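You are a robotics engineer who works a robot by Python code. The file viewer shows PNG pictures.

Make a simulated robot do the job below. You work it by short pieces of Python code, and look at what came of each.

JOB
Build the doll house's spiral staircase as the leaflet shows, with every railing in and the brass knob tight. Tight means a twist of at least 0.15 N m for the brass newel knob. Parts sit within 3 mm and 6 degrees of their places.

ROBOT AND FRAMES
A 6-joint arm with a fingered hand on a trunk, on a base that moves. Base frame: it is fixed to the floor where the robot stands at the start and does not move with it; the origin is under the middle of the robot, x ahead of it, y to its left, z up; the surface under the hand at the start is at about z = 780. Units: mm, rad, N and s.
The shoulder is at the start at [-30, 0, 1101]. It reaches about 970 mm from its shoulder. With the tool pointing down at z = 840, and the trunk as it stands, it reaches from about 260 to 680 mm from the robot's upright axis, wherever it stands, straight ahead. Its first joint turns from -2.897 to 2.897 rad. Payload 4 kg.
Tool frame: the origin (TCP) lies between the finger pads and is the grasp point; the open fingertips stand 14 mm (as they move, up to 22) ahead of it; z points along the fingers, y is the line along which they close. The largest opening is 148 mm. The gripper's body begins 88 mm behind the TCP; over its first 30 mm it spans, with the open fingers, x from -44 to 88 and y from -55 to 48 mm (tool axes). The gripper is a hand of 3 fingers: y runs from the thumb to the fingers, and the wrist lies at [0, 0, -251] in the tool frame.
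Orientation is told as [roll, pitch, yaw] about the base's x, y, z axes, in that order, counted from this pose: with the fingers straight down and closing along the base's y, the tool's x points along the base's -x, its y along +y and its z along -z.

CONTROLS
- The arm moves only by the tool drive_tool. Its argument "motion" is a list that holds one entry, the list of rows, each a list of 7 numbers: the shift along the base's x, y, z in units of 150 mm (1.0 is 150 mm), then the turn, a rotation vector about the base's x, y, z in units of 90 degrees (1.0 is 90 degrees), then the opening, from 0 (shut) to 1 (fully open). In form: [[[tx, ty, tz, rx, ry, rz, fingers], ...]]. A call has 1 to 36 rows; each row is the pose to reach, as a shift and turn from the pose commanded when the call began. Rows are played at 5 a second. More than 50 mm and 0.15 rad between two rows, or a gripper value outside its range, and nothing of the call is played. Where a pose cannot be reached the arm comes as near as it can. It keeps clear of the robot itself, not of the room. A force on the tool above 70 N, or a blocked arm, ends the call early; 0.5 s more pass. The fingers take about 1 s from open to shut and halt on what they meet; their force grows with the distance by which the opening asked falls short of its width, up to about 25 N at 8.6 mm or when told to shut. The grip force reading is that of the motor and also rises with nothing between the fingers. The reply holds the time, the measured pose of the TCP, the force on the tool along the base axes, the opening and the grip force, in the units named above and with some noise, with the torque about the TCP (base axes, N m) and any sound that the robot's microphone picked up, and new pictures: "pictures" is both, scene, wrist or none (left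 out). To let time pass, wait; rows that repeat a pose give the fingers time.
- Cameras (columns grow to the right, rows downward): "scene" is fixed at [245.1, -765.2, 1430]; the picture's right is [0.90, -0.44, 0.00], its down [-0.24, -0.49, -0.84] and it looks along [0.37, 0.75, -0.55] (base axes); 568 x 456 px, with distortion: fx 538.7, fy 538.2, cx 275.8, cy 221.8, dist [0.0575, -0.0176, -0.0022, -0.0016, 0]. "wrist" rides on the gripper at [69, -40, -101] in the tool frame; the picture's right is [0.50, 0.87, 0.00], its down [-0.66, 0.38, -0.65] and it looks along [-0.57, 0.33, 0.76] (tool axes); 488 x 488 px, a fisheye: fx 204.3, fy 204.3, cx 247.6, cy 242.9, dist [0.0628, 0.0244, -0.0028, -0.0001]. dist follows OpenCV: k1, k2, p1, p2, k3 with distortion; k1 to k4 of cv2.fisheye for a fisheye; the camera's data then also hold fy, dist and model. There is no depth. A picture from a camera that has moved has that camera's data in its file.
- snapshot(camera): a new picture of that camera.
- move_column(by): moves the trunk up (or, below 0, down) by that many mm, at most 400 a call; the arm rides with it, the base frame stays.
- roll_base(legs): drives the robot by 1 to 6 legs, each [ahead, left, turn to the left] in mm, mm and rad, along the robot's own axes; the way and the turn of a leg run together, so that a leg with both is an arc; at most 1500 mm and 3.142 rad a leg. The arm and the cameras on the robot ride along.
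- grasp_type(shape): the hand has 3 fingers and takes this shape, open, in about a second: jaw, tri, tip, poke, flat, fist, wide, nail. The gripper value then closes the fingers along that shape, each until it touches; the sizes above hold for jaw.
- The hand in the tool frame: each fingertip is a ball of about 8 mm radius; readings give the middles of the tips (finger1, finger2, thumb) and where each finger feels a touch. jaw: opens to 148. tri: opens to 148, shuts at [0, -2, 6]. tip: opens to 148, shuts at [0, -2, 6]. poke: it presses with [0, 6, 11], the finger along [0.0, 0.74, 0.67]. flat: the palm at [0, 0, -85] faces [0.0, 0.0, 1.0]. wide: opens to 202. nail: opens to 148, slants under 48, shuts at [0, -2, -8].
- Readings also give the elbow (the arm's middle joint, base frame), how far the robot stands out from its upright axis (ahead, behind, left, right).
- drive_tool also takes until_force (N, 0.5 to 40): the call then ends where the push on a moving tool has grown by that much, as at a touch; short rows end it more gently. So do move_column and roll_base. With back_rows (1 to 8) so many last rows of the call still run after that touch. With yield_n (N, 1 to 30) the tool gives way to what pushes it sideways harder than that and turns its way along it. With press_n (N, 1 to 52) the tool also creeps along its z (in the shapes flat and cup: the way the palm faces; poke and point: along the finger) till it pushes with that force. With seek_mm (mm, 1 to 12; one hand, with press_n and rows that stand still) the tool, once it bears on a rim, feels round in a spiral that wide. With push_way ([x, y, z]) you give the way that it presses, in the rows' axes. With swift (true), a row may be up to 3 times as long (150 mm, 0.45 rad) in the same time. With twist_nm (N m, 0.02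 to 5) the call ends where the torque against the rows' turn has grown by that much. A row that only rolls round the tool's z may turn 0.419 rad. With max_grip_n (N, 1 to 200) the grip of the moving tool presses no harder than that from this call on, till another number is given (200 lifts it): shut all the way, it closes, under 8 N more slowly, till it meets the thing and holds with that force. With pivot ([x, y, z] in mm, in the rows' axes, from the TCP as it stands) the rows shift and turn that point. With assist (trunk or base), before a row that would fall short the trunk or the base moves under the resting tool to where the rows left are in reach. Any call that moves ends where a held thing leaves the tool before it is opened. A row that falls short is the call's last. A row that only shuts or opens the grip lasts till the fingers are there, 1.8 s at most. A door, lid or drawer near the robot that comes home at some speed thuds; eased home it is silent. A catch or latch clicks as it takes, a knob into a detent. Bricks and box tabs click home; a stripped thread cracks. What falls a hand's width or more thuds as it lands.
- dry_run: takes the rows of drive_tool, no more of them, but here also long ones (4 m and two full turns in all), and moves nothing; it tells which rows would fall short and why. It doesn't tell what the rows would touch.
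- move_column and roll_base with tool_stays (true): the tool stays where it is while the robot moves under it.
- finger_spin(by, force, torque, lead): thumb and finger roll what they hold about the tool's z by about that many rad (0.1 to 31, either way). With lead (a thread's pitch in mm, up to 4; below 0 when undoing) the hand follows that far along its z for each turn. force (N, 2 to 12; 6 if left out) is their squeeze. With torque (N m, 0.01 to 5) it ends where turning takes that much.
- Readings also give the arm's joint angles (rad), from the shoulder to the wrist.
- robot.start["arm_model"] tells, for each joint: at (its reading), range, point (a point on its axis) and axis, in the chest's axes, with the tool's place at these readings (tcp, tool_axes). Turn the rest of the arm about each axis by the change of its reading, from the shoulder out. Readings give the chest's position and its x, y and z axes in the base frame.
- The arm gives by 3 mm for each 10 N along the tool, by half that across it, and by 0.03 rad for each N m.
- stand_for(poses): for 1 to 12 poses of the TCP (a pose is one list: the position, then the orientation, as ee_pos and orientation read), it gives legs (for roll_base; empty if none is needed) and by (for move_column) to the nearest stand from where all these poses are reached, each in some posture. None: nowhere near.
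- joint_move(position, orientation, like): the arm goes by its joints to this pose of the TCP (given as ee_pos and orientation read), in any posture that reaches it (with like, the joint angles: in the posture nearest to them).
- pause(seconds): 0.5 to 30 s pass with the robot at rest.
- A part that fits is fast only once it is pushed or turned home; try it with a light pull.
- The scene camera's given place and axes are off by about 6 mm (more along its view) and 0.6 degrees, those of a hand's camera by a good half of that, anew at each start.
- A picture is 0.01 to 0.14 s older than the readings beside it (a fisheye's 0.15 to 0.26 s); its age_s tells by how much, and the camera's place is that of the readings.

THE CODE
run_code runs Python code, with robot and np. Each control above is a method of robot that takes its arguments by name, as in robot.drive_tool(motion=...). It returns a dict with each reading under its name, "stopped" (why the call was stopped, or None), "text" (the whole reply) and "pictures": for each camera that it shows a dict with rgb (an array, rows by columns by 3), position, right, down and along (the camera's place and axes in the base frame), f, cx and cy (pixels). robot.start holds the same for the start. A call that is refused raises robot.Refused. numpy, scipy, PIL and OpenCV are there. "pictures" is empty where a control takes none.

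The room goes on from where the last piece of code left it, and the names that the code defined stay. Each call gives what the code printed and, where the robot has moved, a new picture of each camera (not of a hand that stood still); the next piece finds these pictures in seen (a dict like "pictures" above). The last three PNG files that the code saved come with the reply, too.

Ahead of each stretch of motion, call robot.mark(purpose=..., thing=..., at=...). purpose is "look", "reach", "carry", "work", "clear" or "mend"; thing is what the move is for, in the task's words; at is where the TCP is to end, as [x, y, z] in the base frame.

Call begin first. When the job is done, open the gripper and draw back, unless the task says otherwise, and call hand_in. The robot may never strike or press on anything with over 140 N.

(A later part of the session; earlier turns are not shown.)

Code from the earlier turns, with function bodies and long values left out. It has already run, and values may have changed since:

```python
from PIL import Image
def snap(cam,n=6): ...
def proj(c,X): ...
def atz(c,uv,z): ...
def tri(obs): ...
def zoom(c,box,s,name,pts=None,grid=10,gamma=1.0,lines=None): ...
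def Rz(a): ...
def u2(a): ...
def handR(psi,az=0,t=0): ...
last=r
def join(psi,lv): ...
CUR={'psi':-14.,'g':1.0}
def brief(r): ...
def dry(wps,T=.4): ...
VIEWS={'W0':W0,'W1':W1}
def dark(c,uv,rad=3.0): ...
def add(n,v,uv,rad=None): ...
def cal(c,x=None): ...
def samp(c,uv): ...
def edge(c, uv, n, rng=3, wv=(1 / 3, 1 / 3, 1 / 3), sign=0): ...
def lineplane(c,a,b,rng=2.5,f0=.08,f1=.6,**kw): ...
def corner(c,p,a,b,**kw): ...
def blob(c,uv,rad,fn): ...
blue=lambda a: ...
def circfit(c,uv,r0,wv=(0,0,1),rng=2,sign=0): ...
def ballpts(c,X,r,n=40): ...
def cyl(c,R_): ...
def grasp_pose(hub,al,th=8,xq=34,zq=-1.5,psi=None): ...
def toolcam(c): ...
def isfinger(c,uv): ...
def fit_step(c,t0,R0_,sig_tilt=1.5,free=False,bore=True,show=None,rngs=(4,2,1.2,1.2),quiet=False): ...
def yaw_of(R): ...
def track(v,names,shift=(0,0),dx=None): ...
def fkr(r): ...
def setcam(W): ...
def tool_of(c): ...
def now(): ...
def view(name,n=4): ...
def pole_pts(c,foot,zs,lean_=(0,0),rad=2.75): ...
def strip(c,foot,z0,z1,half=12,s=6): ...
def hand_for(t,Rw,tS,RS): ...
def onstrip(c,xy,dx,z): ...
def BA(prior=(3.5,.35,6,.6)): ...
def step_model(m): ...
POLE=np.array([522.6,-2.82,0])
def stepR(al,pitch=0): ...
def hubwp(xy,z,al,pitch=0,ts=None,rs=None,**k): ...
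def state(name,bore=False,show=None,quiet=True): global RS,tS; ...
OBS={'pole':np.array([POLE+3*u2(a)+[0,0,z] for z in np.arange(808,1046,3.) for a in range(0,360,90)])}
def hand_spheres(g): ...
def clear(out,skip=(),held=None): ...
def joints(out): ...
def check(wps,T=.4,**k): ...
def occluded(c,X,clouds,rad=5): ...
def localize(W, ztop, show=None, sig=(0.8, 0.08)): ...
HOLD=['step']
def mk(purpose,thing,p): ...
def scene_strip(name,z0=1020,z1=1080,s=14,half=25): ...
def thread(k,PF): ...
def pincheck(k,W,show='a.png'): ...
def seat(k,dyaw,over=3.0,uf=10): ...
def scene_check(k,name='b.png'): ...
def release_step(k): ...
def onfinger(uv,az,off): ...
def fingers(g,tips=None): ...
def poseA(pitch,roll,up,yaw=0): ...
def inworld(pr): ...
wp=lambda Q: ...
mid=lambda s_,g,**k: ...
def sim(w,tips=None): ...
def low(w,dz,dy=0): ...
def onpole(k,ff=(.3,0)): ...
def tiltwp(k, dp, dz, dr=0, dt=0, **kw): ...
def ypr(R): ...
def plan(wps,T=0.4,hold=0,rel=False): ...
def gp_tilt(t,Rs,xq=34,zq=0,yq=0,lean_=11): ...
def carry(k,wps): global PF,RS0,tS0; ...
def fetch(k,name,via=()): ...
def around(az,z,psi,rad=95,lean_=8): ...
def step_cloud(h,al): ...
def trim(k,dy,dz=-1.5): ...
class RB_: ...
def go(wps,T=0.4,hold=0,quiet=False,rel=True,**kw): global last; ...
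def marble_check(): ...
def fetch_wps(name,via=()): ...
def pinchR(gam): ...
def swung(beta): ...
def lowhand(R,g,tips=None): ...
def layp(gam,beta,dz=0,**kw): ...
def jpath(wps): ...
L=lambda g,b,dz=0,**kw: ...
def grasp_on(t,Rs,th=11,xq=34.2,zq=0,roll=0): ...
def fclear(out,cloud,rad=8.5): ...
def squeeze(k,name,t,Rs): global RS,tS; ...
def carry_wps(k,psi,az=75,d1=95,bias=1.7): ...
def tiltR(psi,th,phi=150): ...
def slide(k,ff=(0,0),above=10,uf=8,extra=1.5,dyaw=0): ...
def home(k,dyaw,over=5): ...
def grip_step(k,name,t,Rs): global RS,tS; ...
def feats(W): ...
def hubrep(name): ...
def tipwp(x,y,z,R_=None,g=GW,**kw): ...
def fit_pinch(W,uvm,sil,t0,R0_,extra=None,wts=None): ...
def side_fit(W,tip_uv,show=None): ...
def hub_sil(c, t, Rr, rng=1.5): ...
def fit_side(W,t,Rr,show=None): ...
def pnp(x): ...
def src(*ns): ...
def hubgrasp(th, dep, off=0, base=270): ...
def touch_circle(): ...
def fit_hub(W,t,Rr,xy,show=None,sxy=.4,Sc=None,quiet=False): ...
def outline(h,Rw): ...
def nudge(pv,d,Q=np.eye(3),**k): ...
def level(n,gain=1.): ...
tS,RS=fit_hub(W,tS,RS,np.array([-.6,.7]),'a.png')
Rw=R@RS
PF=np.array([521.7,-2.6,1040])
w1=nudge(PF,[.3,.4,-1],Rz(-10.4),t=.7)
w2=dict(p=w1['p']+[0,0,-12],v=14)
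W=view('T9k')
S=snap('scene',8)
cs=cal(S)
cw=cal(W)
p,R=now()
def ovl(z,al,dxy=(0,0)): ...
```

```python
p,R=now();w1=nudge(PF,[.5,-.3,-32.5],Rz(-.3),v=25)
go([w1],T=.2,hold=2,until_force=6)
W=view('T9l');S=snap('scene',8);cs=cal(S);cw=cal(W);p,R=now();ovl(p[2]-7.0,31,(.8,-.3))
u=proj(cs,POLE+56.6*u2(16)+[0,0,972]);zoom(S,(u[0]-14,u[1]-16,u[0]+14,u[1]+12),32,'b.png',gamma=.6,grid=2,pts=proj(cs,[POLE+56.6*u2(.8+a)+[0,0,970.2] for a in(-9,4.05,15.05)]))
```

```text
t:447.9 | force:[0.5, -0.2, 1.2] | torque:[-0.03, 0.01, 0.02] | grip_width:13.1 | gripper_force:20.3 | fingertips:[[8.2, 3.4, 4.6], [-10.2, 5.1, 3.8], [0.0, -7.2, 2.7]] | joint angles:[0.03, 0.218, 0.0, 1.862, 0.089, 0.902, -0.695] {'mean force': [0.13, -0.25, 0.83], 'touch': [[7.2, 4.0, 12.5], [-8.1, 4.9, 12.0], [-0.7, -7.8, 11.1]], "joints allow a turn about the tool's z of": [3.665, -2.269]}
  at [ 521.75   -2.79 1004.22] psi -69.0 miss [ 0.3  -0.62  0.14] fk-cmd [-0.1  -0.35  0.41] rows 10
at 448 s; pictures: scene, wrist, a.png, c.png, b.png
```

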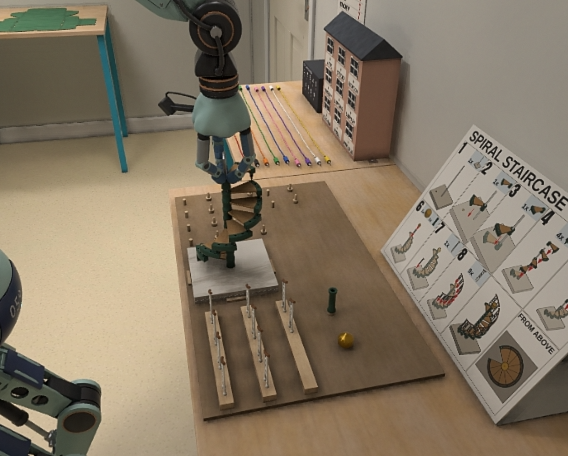

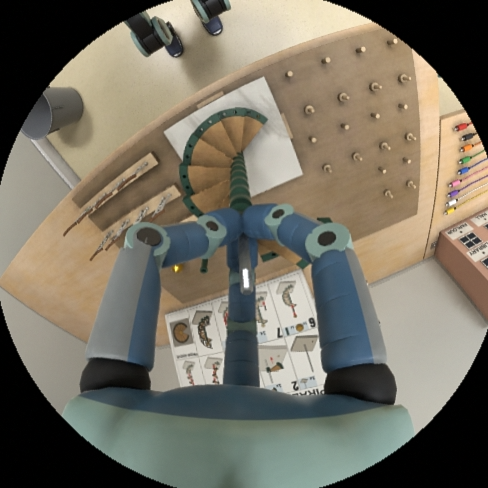

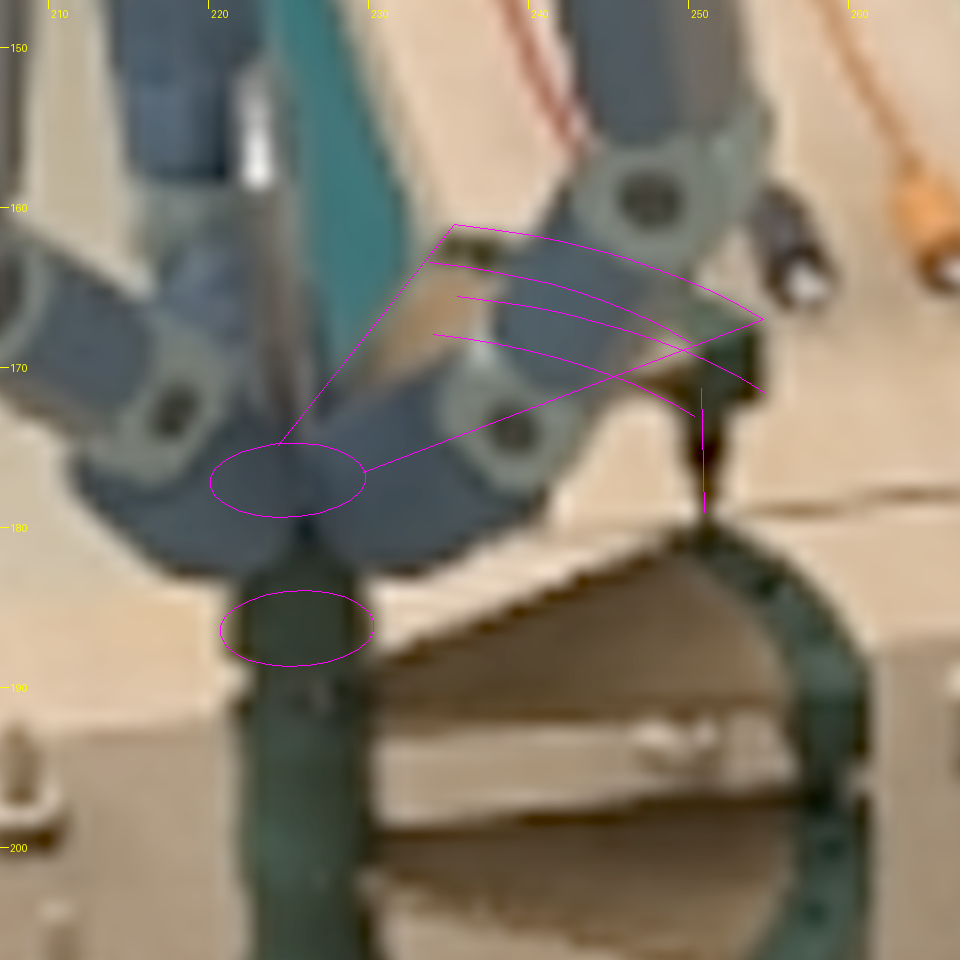

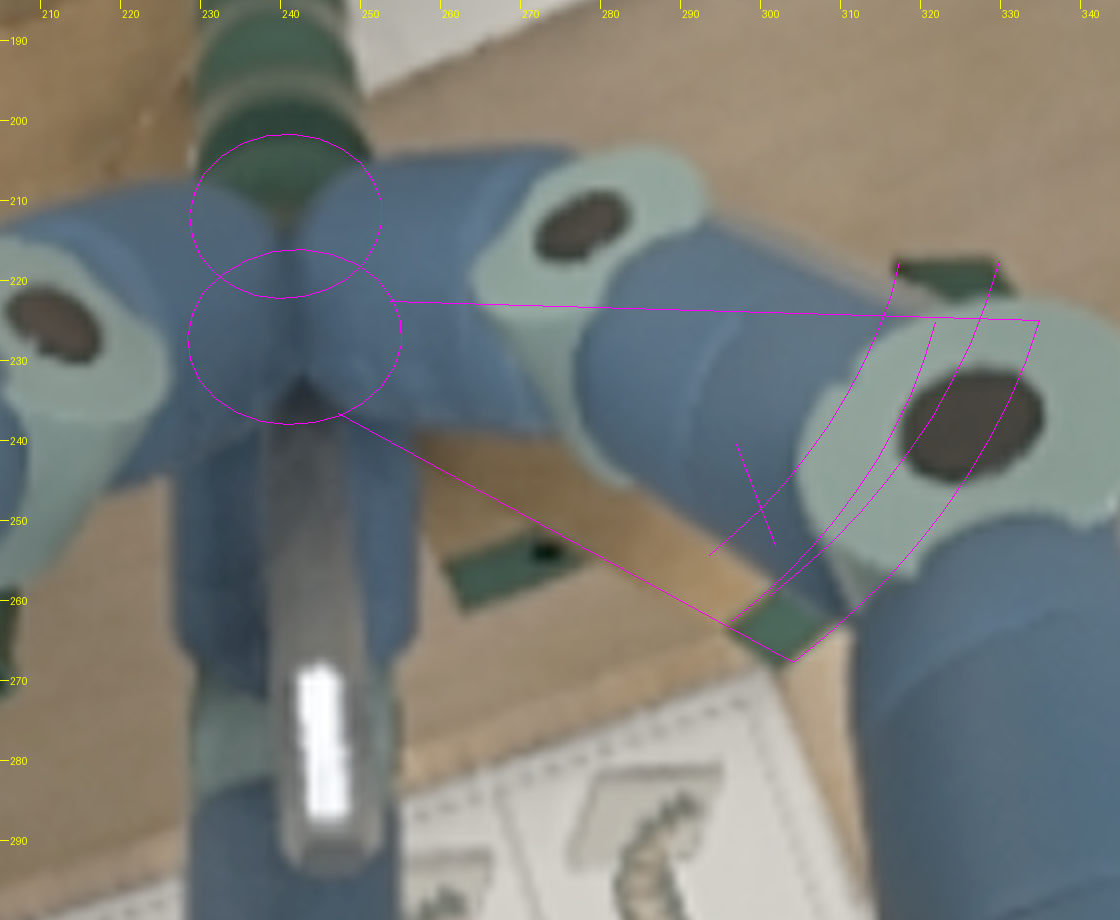

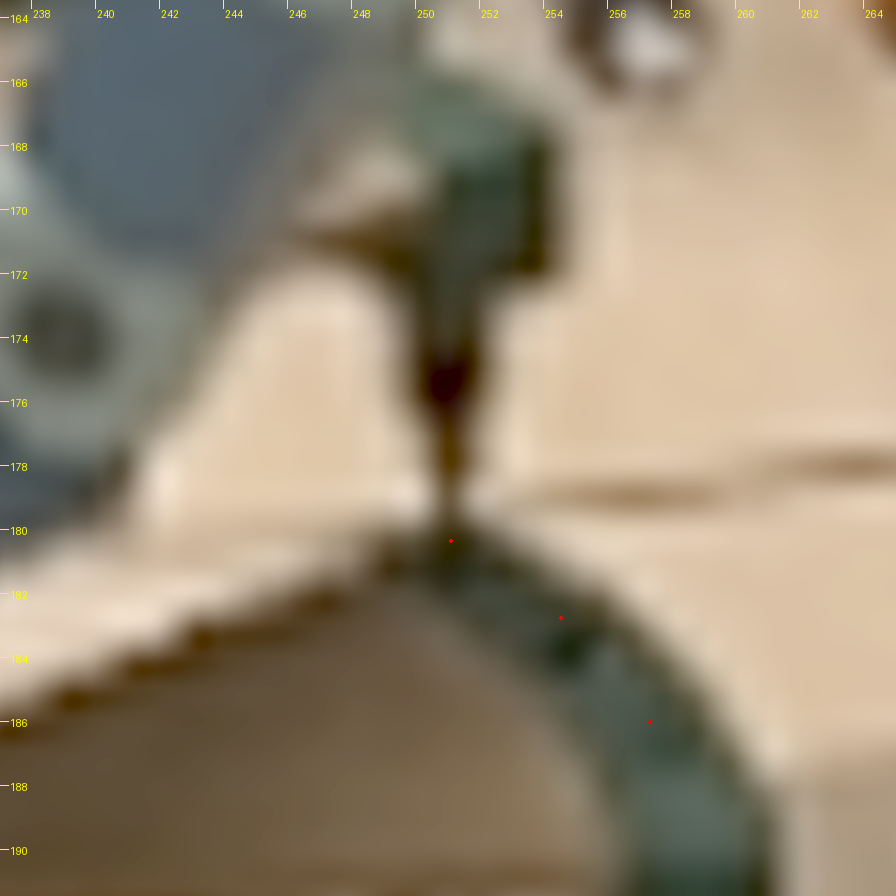

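```python
ctr=np.array([PF[0]+1.1,PF[1]-.5])
for uv,z,a in(((273.3,253.8),971.5,-9),((263,261.3),971.5,-20),((260,255.4),971.5,-20),((301.7,268.7),p[2]-6.2,-50+0),((295.6,263.8),p[2]-6.2,-50+0)):
    X=atz(cw,uv,z)[:2]-ctr;print(uv,np.hypot(*X).round(2),(np.degrees(np.arctan2(X[1],X[0]))-(a if a>-30 else 10)).round(2))
```

```text
(273.3, 253.8) 55.81 0.07
(263, 261.3) 60.19 -0.31
(260, 255.4) 52.1 -0.84
(301.7, 268.7) 60.99 -0.73
(295.6, 263.8) 52.64 -0.23
at 448 s; pictures: none, as the robot has not moved
```

```python
p,R=now();w1=nudge(PF,[0,0,-11.5],Rz(-.15),v=8);mk('work','tenth step of the staircase',p+[0,0,-8.5])
go([w1],T=.2,hold=2,until_force=6)
W=view('T9m');S=snap('scene',8);cs=cal(S);cw=cal(W);p,R=now();ovl(988.2,30.8,(1.1,-.5))
u=proj(cs,POLE+56.6*u2(16)+[0,0,972]);zoom(S,(u[0]-14,u[1]-16,u[0]+14,u[1]+12),32,'b.png',gamma=.6,grid=2)
```

```text
t:450.0 | stopped:stopped in row 8: the force on the tool changed by as much as was asked; the commanded pose now lies on the row's line, as far along as the tool got | force:[-0.4, -0.5, 4.3] | torque:[-0.04, 0.0, 0.0] | grip_width:13.1 | gripper_force:20.5 | fingertips:[[9.4, 2.9, 3.9], [-9.3, 3.5, 4.6], [0.0, -7.2, 2.7]] | joint angles:[0.03, 0.229, 0.0, 1.868, 0.089, 0.887, -0.695] {"joints allow a turn about the tool's z of": [3.665, -2.269], 'stopped in row 8': "the force on the tool changed by as much as was asked; the commanded pose now lies on the row's line, as far along as the tool got"}
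  at [521.53  -3.06 997.37] psi -69.1 miss [-0.22 -0.27  4.65] fk-cmd [0. 0. 0.] rows 11
at 450 s; pictures: scene, wrist, a.png, c.png, b.png
```

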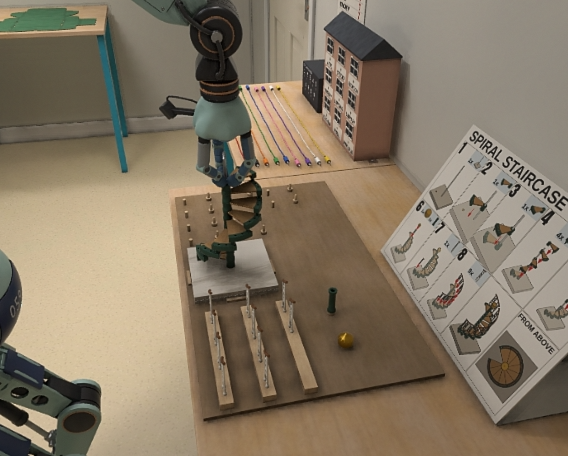

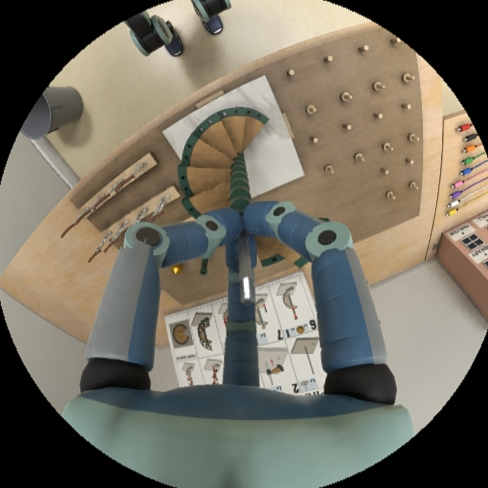

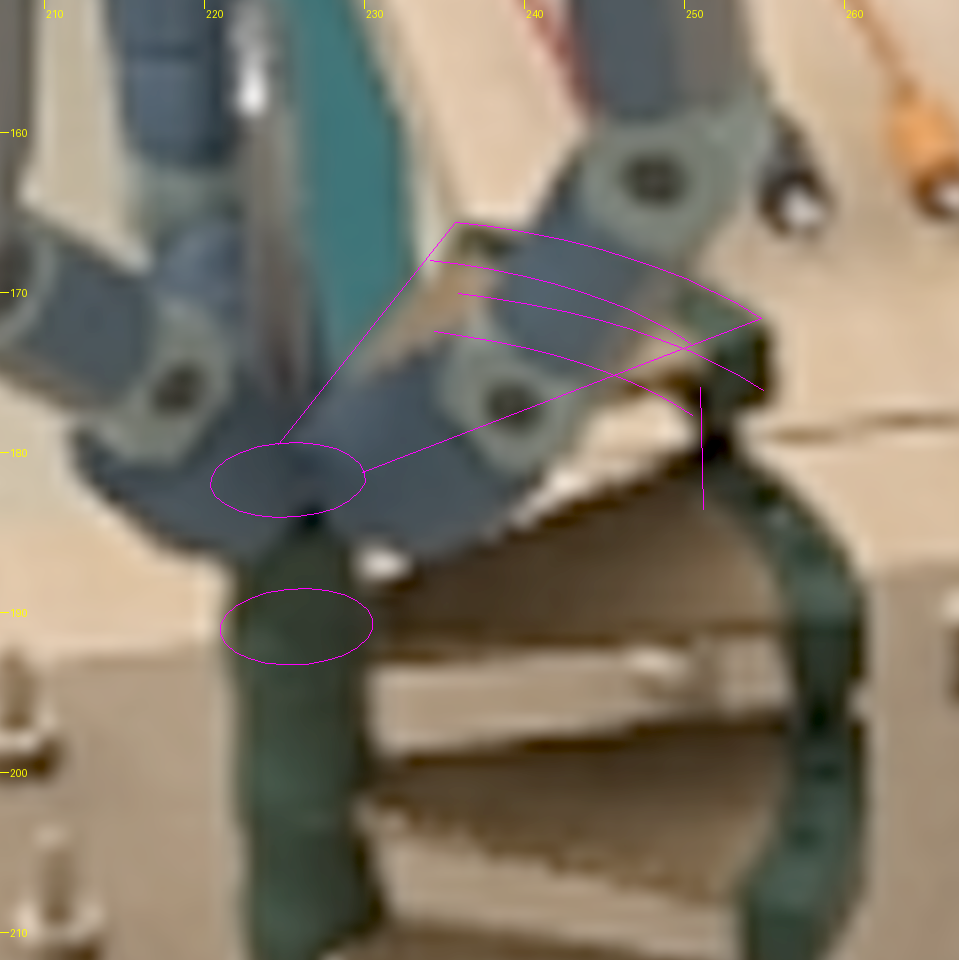

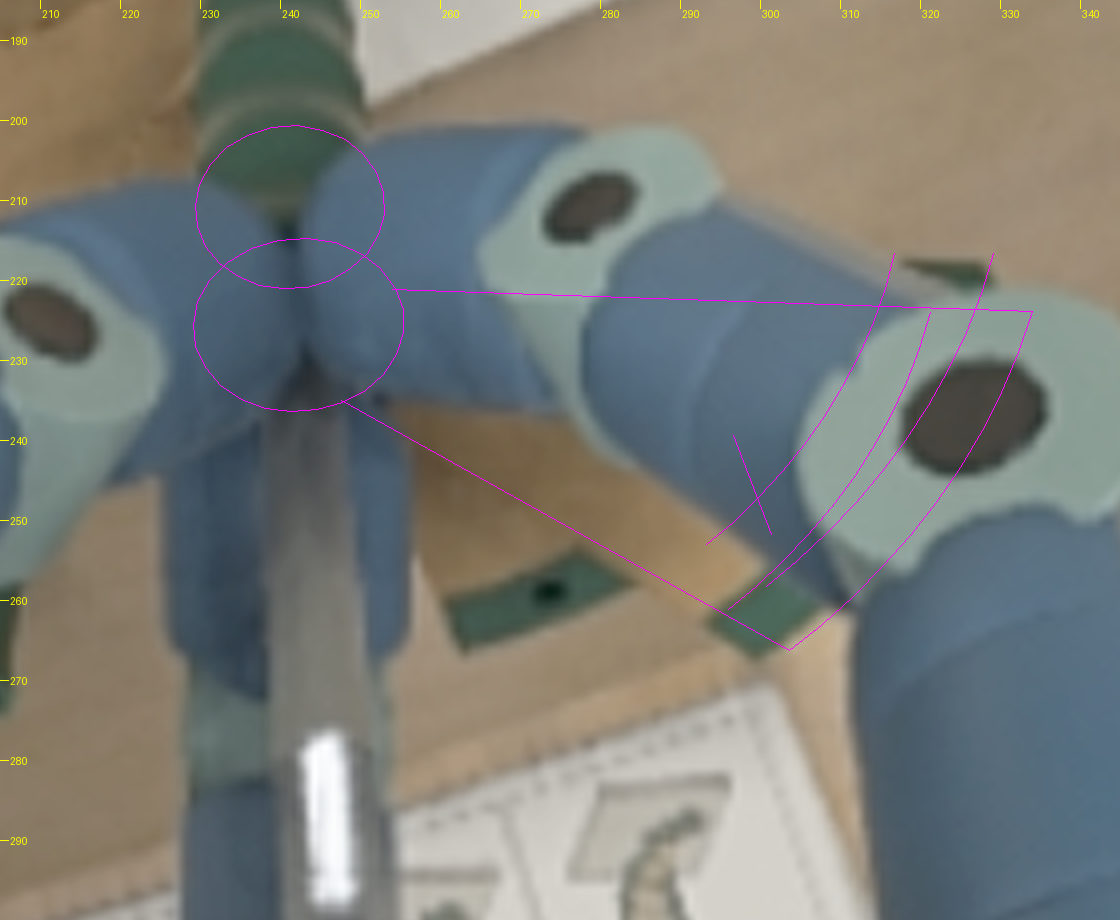

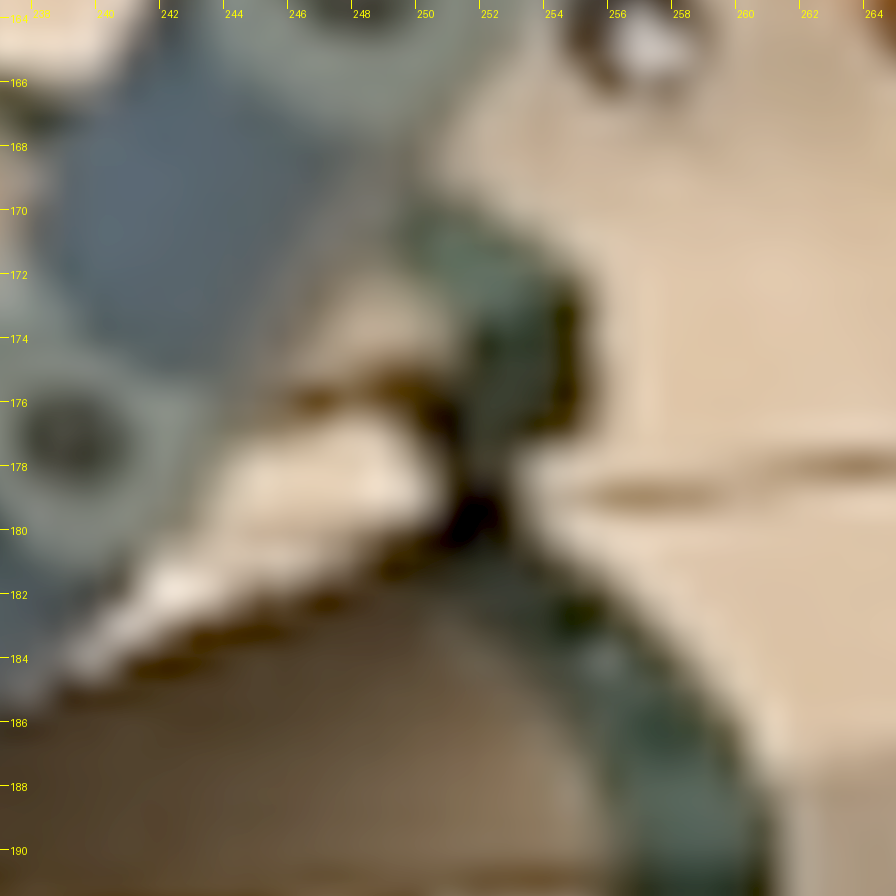

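```python
Wo=VIEWS['M9o'];zoom(Wo,(390,220,460,275),14,'a.png',gamma=.7,grid=5);zoom(S,(315,280,365,355),13,'b.png',gamma=.7,grid=5)
SL=np.array([633,-187,825.]);KN=np.array([615,-261,805.])
for k,v in VIEWS.items():
    try:
        c=cal(v);d=np.linalg.norm(c['position']-SL);u=proj(c,SL)
        if d<300 and np.hypot(*(u-244))<250: print(k,round(d),u.round(0),proj(c,KN).round(0),round(np.linalg.norm(c['position']-KN)))
    except Exception as e_: pass
zoom(S,(380,240,470,330),11,'c.png',gamma=.9)
```

```text
V5 279 [ 91. 193.] [ 49. 152.] 315
X5 269 [ 85. 202.] [ 42. 159.] 305
Z5 285 [100. 192.] [ 59. 153.] 320
V6 258 [89. 96.] [69. 29.] 296
X6 245 [82. 97.] [60. 27.] 284
Z6 263 [99. 96.] [79. 32.] 300
M7g 300 [126. 438.] [115. 440.] 377
G7c 300 [126. 438.] [115. 440.] 377
M9n 298 [417. 252.] [441. 247.] 369
M9o 298 [417. 252.] [441. 247.] 369
at 450 s; pictures: a.png, b.png, c.png
```

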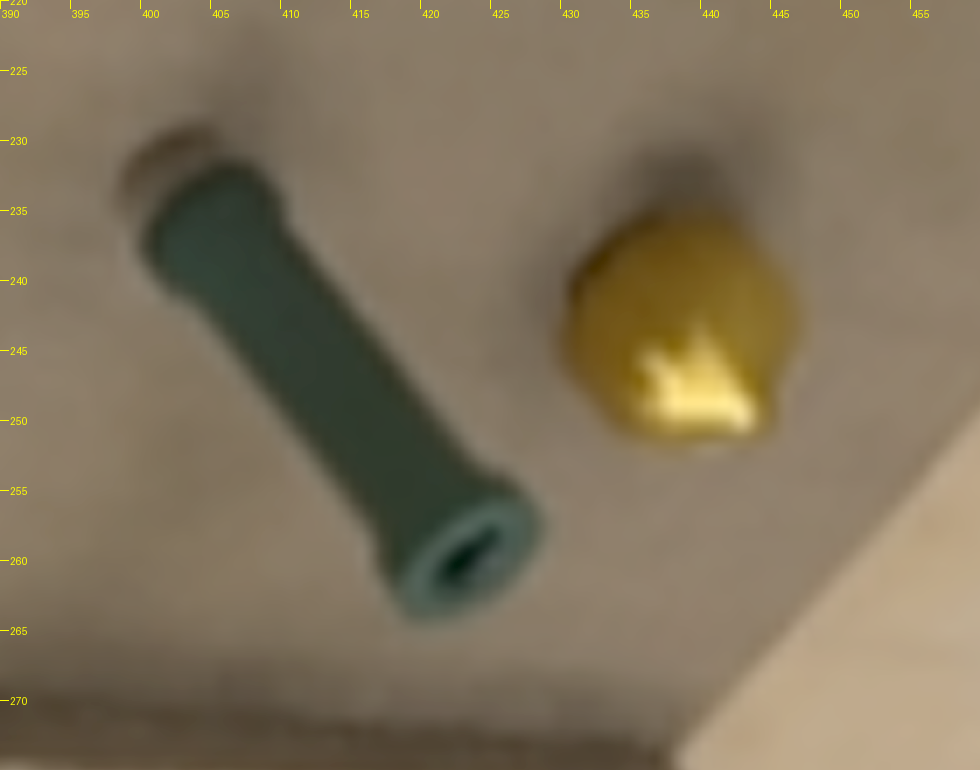

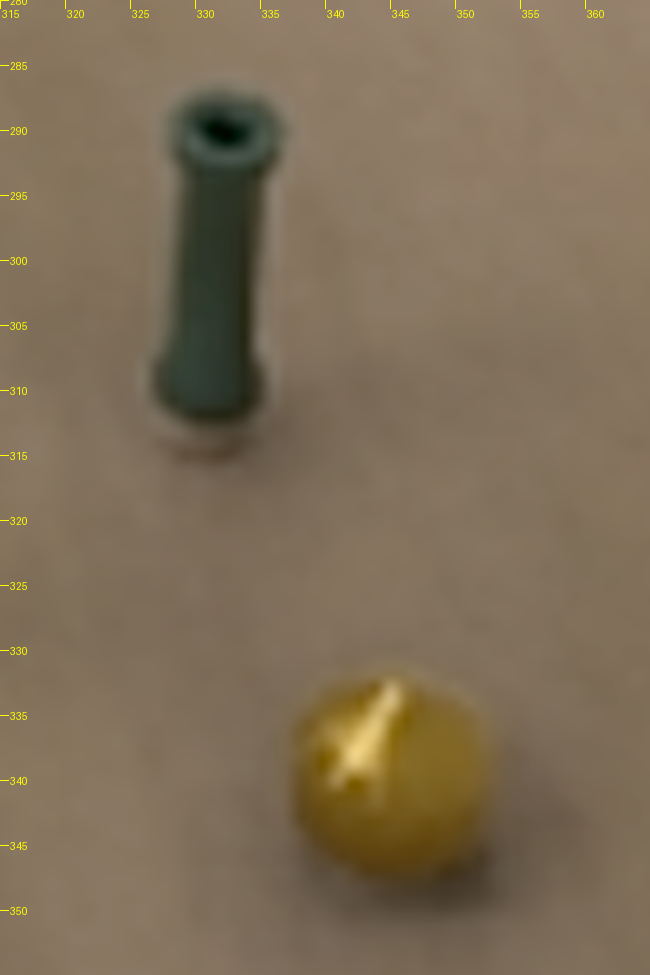

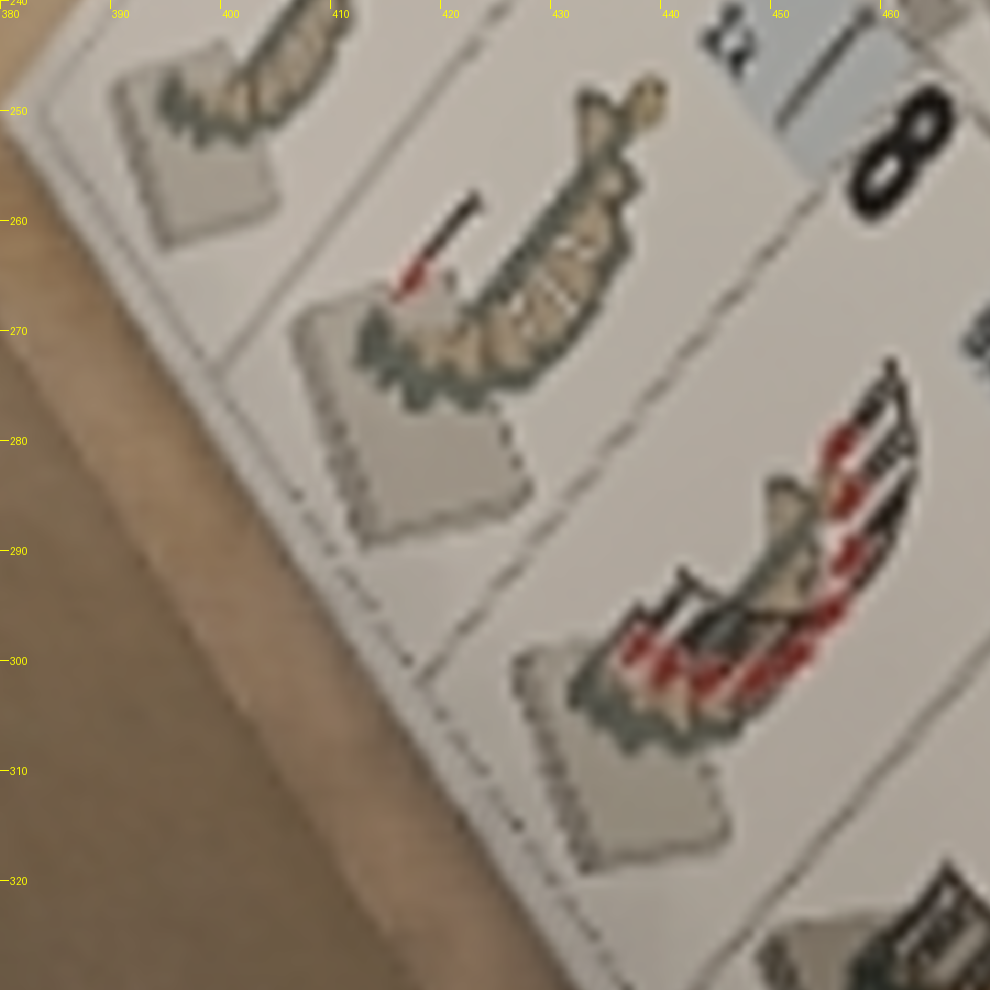

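```python
co=cal(Wo)
a=tri([(co,(423.3,259.7)),(cs,(332.3,290))]);b=tri([(co,(404.6,236.0)),(cs,(331,310.3))]);k=tri([(co,(438.4,243.4)),(cs,(345.2,339.9))]);print(a,b,k)
ST=a[0];KN=k[0]
def cyl(c,t,r,z0,z1):
    d=c['position']-t;e=np.cross(d,[0,0,1]);e/=np.linalg.norm(e)
    return [proj(c,[t+r*u2(a)+[0,0,z] for a in range(0,361,15)]) for z in(z0,z1)]+[proj(c,[t+s*r*e+[0,0,z] for z in np.linspace(z0,z1,5)]) for s in(1,-1)]
def sph(c,t,r):
    d=c['position']-t;d/=np.linalg.norm(d);e=np.cross(d,[0,0,1]);e/=np.linalg.norm(e);f=np.cross(d,e);return [proj(c,[t+r*(e*np.cos(a)+f*np.sin(a)) for a in np.linspace(0,2*np.pi,40)])]
for c,V,box,s,nm in((co,Wo,(390,220,460,275),14,'a.png'),(cs,S,(315,280,365,355),13,'b.png')):
    zoom(V,box,s,nm,gamma=.7,grid=5,lines=cyl(c,ST,7.5,0,-4)+cyl(c,ST,5.5,-4,-44)[2:]+cyl(c,ST,7.5,-44,-48)+sph(c,KN,12.5))
V=VIEWS['X5'];c=cal(V);zoom(V,(20,135,110,230),10,'c.png',gamma=.7,lines=cyl(c,ST,7.5,0,-4)+cyl(c,ST,7.5,-44,-48)+sph(c,KN,12.5))
```

```text
(array([ 636.58, -182.79,  842.47]), [array([ 0.08, -0.07]), array([-0.07, -0.01])]) (array([ 636.28, -183.36,  797.48]), [array([ 0.21, -0.2 ]), array([-0.22, -0.04])]) (array([ 619.32, -255.86,  800.33]), [array([ 0.17, -0.14]), array([-0.2 , -0.02])])
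at 450 s; pictures: a.png, b.png, c.png
```

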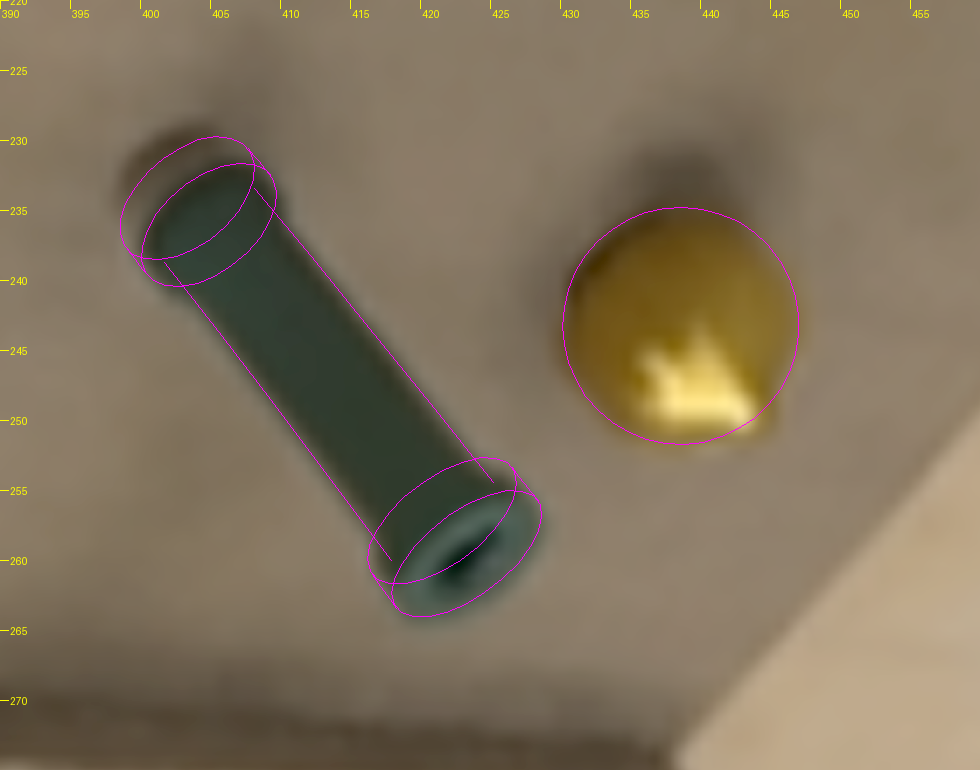

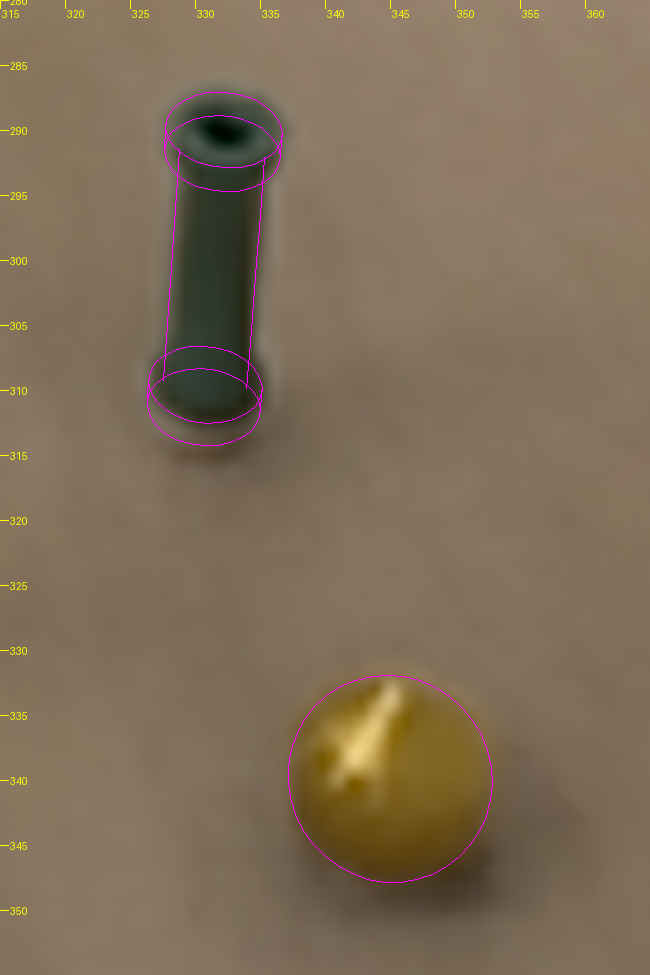

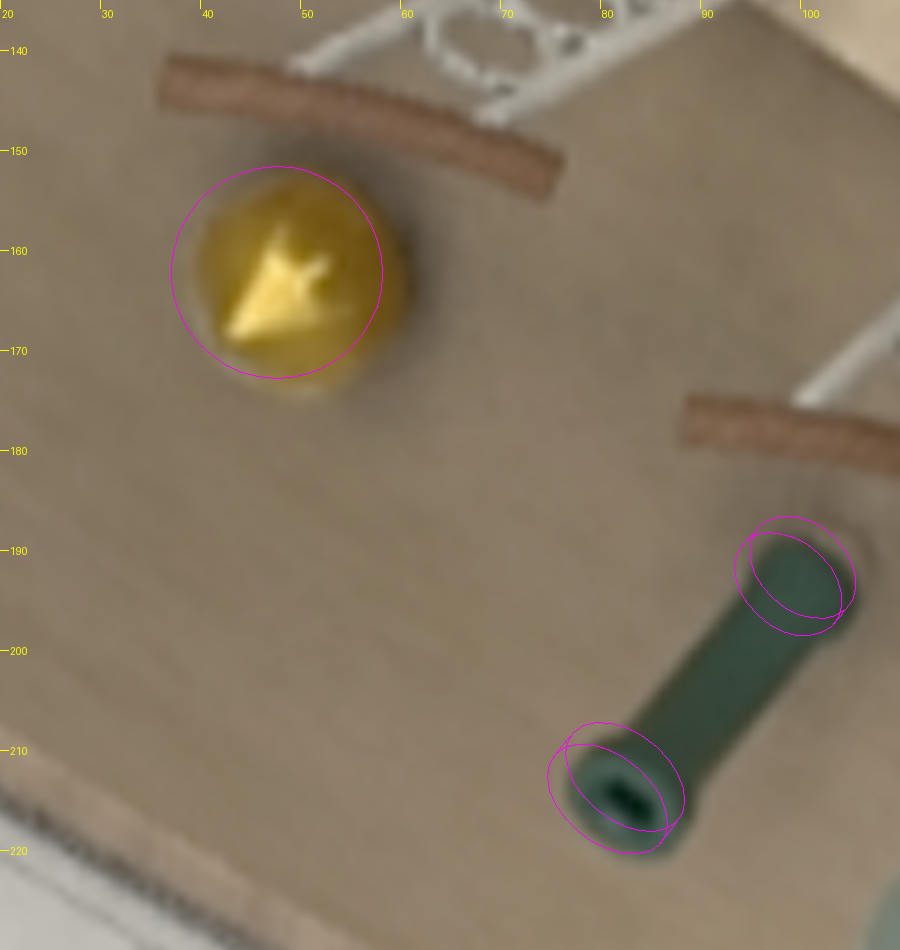

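```python
p,R=now();OBS['s9']=step_cloud(POLE+[0,0,988.2],30.);CUR['g']=11/148
ST=np.array([635.8,-184,843.3]);OBS['sleeve']=np.array([ST+7*u2(a)+[0,0,z] for a in range(0,360,60) for z in np.arange(0,-50,-5.)])
OBS['knob']=np.array([[618,-258,802]+12.5*np.array([np.cos(e_)*np.cos(a),np.cos(e_)*np.sin(a),np.sin(e_)]) for a in np.arange(0,6.2,.5) for e_ in(-.6,0,.6,1.2)])
q=np.array([521.6,-2.7,1066]);mk('clear','tenth step of the staircase',q)
go([dict(g=34,t=.4),dict(p=q,R=handR(-68),psi=-68,v=110)],T=.2,quiet=False);HOLD[0]=None
wps=[dict(p=[560,-62,1066],v=220),dict(p=[628,-170,960],v=220),dict(p=ST+[0,0,40],R=handR(-68),g=30,v=200),dict(p=ST+[0,0,22],v=70)]
check(wps);mk('reach','green sleeve',ST+[0,0,-19]);go(wps,hold=2)
W=view('S0');S=snap('scene',8);cs=cal(S);cw=cal(W);scene_check(9,'b.png')
zoom(W,(205,165,285,255),10,'a.png',gamma=.7,grid=5,lines=cyl(cw,ST,7.2,0,-44))
```

```text
t:452.8 | force:[0.1, -0.2, 0.5] | torque:[-0.02, -0.03, -0.01] | grip_width:34.2 | gripper_force:0.0 | fingertips:[[22.1, 12.2, 5.7], [-20.9, 11.5, 6.1], [-0.6, -23.9, 6.8]] | joint angles:[-0.01, 0.15, 0.0, 1.765, 0.002, 1.075, -0.616] {"joints allow a turn about the tool's z of": [3.491, -2.269]}
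  at [ 522.29   -0.81 1065.53] psi -68.2 miss [ 0.69  1.89 -0.47] fk-cmd [ 0.69  1.89 -0.47] rows 7
rows 11 {'pole': (11.1, 0.5), 'sleeve': (14.3, 10.0)} J5 0.00..0.04 J6min 0.98 J7 -0.88..-0.64 J4min 1.18 err 0.0 maxdq 0.10
t:455.4 | force:[0.1, -0.4, 0.1] | torque:[-0.02, 0.0, -0.01] | grip_width:29.7 | gripper_force:0.0 | fingertips:[[20.1, 12.6, 6.1], [-19.5, 10.9, 5.2], [0.4, -22.9, 5.7]] | joint angles:[0.23, 0.834, 0.0, 1.183, 0.04, 0.972, -0.885] {'mean force': [0.16, 0.15, 0.26], "joints allow a turn about the tool's z of": [3.84, -2.094]}
  at [ 636.48 -183.56  864.69] psi -67.6 miss [ 0.68  0.44 -0.61] fk-cmd [ 1.37  2.32 -1.08] rows 13
at 455 s; pictures: scene, wrist, b.png, a.png
```

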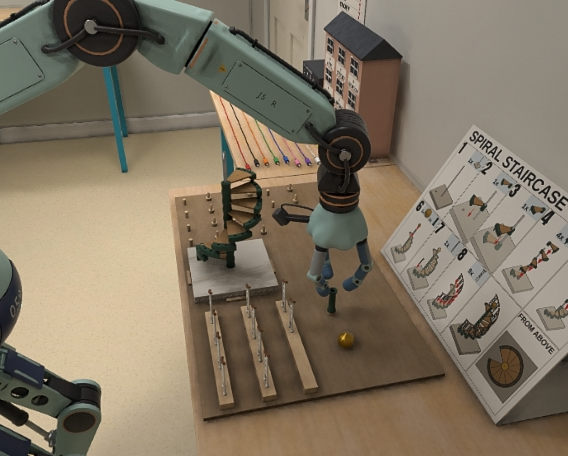

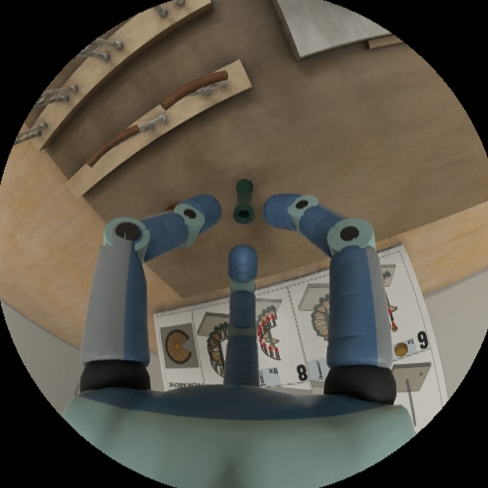

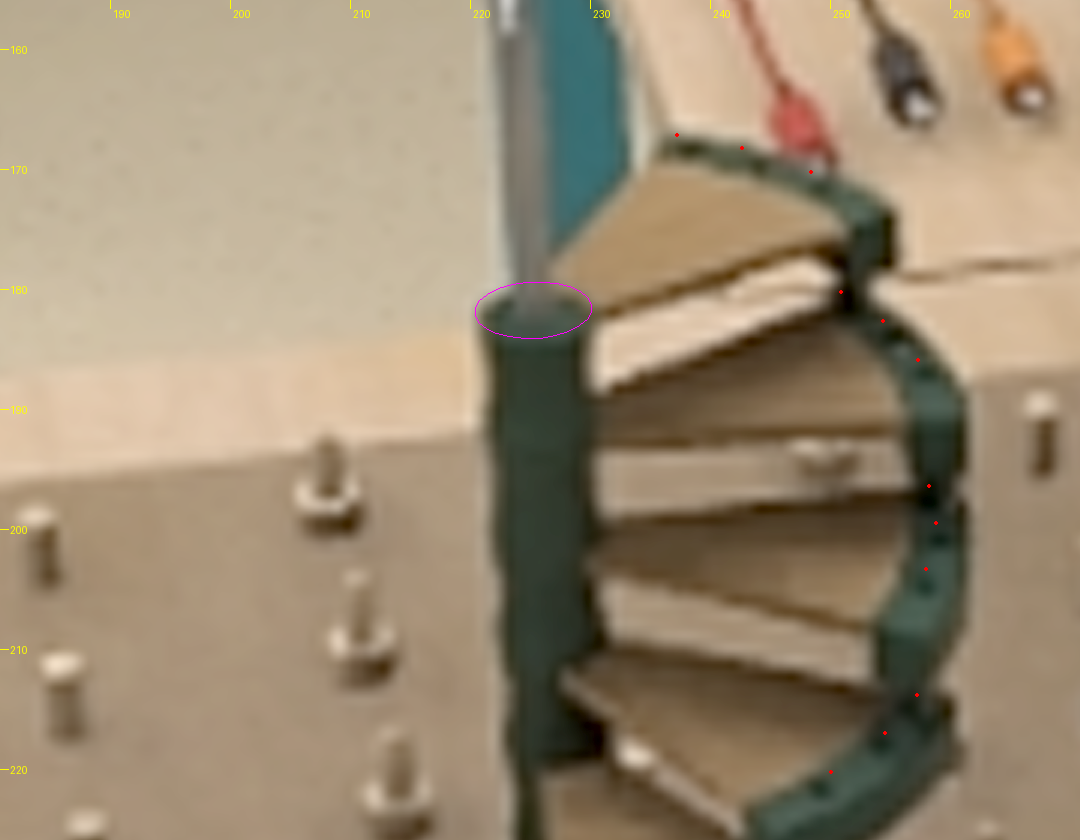

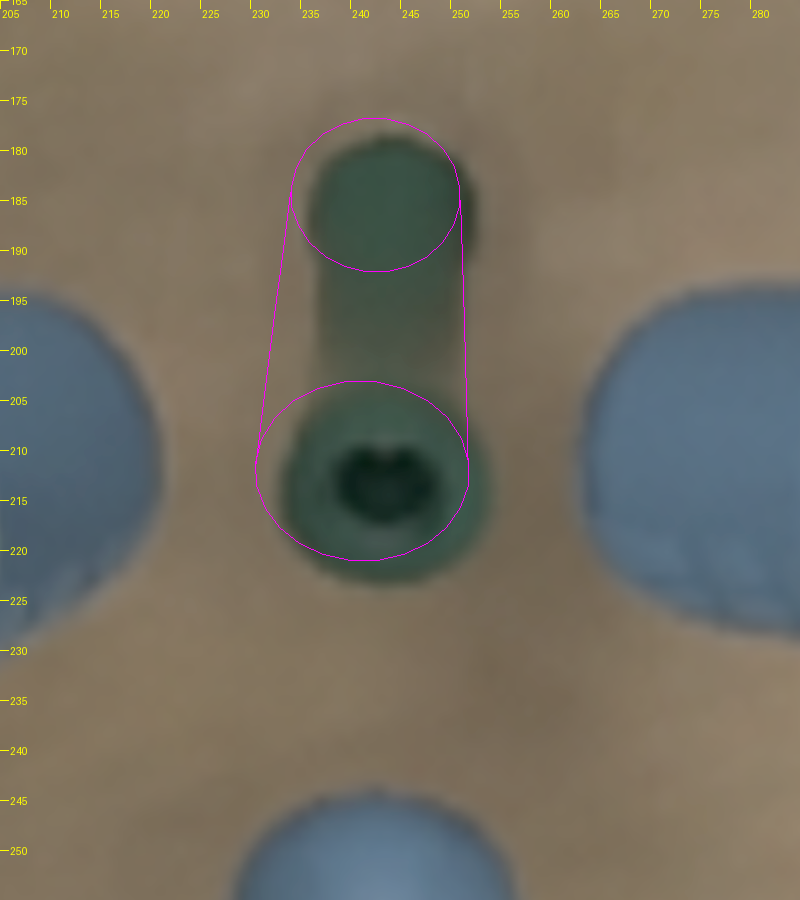

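```python
print(tri([(cw,(243.5,214.5)),(co,(423.3,259.7))]),tri([(cw,(243.5,214.5)),(cs,(332.3,290))]),tri([(cw,(244.1,186.2)),(co,(404.8,236.2))]))
for z in(842,843.3,845): print(atz(cw,(243.5,214.5),z),atz(cw,(244.1,186.2),z-44))
Image.fromarray(W['rgb']).resize((1220,1220),Image.BICUBIC).save('a.png')
```

```text
(array([ 637.36, -182.88,  843.37]), [array([ 0.45, -1.38]), array([ 0.83, -0.01])]) (array([ 637.05, -183.51,  843.46]), [array([-0.58, -1.14]), array([ 0.42, -0.29])]) (array([ 637.19, -183.04,  799.16]), [array([ 0.37, -1.08]), array([ 0.73, -0.12])])
[ 638.74 -184.38  842.  ] [ 638.23 -184.26  798.  ]
[ 638.08 -183.83  843.3 ] [ 637.76 -183.87  799.3 ]
[ 637.23 -183.13  845.  ] [ 637.14 -183.35  801.  ]
at 455 s; pictures: a.png
```

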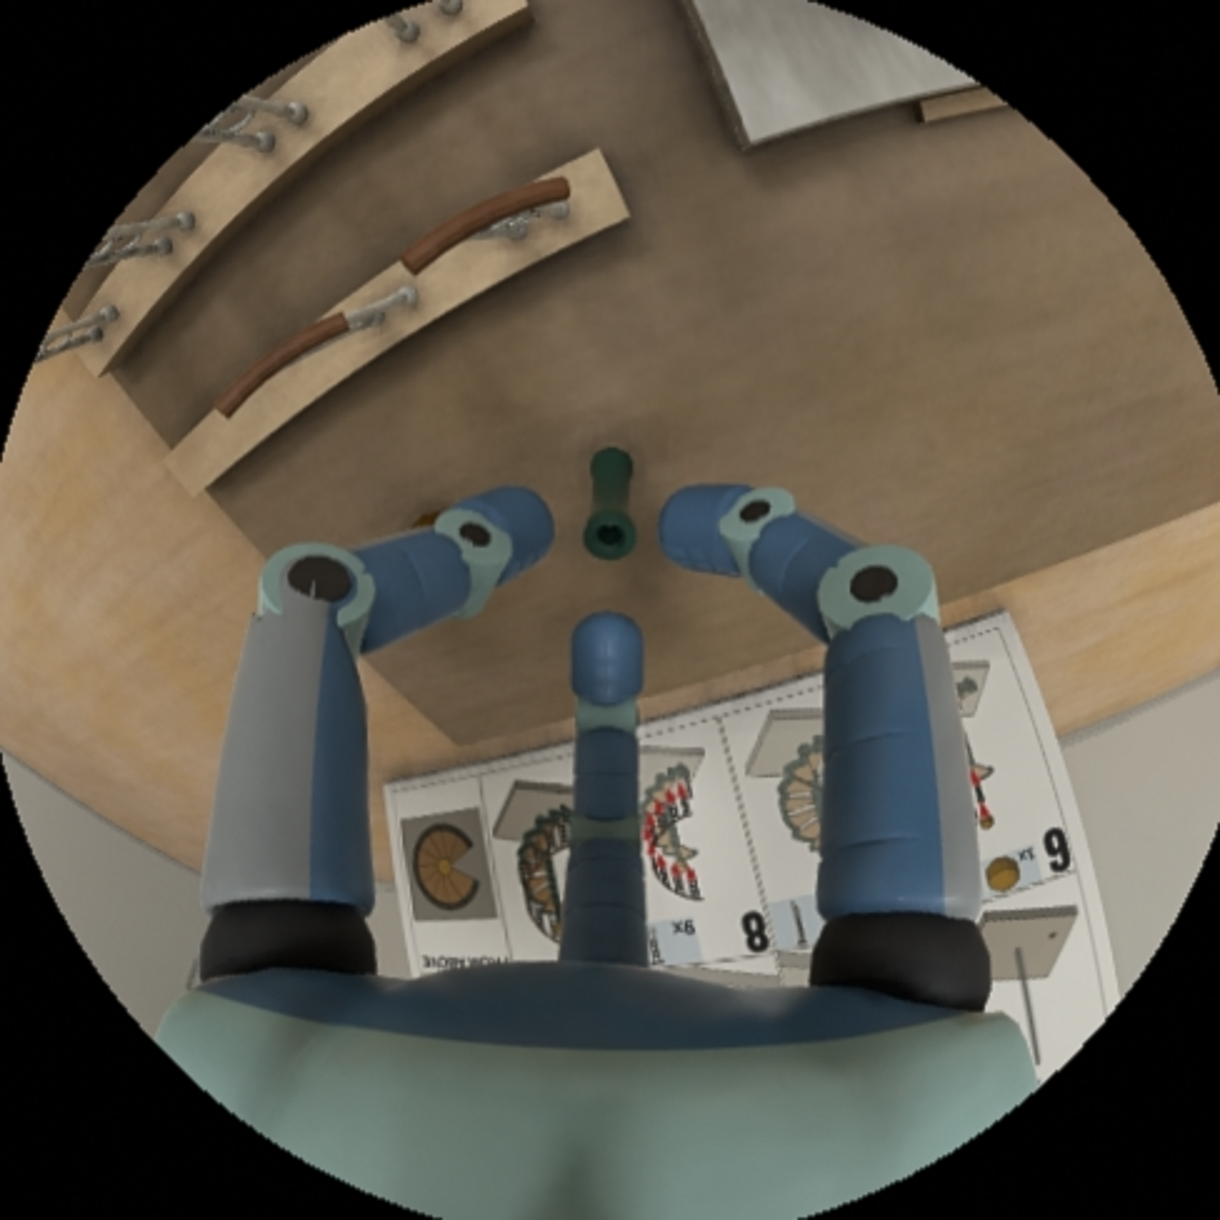

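```python
ST=np.array([637.5,-183.4,844.4]);pg=ST+[0,0,-18];mk('reach','green sleeve',pg)
go([dict(p=pg+[0,0,6],g=24,v=70),dict(p=pg,g=20,v=25),dict(t=.2),dict(g=0,t=.6)],T=.2,hold=3,max_grip_n=15)
W=view('S1');cw=cal(W);print(touch_circle());zoom(W,(205,185,285,275),10,'a.png',gamma=.7,grid=5,lines=cyl(cw,ST,7.2,0,-44))
```

```text
t:458.3 | force:[0.3, 0.7, -0.6] | torque:[0.06, -0.01, -0.01] | grip_width:16.7 | gripper_force:14.4 | fingertips:[[9.6, 5.4, 4.2], [-8.8, 6.2, 4.0], [0.5, -12.9, 4.2]] | joint angles:[0.23, 0.899, 0.0, 1.175, 0.042, 0.916, -0.887] {'mean force': [0.09, 0.89, 0.13], 'touch': [[6.3, 2.6, 3.8], [-5.5, 2.8, 3.5], [-0.1, -6.9, 4.1]], "joints allow a turn about the tool's z of": [3.84, -2.094]}
  at [ 636.53 -185.01  825.47] psi -67.7 miss [-0.97 -1.61 -0.93] fk-cmd [ 0.13  0.25 -1.79] rows 12
(array([ 0.35, -0.3 ,  6.62]), array([ 0.09, -1.28, 11.62]))
at 458 s; pictures: scene, wrist, a.png
```

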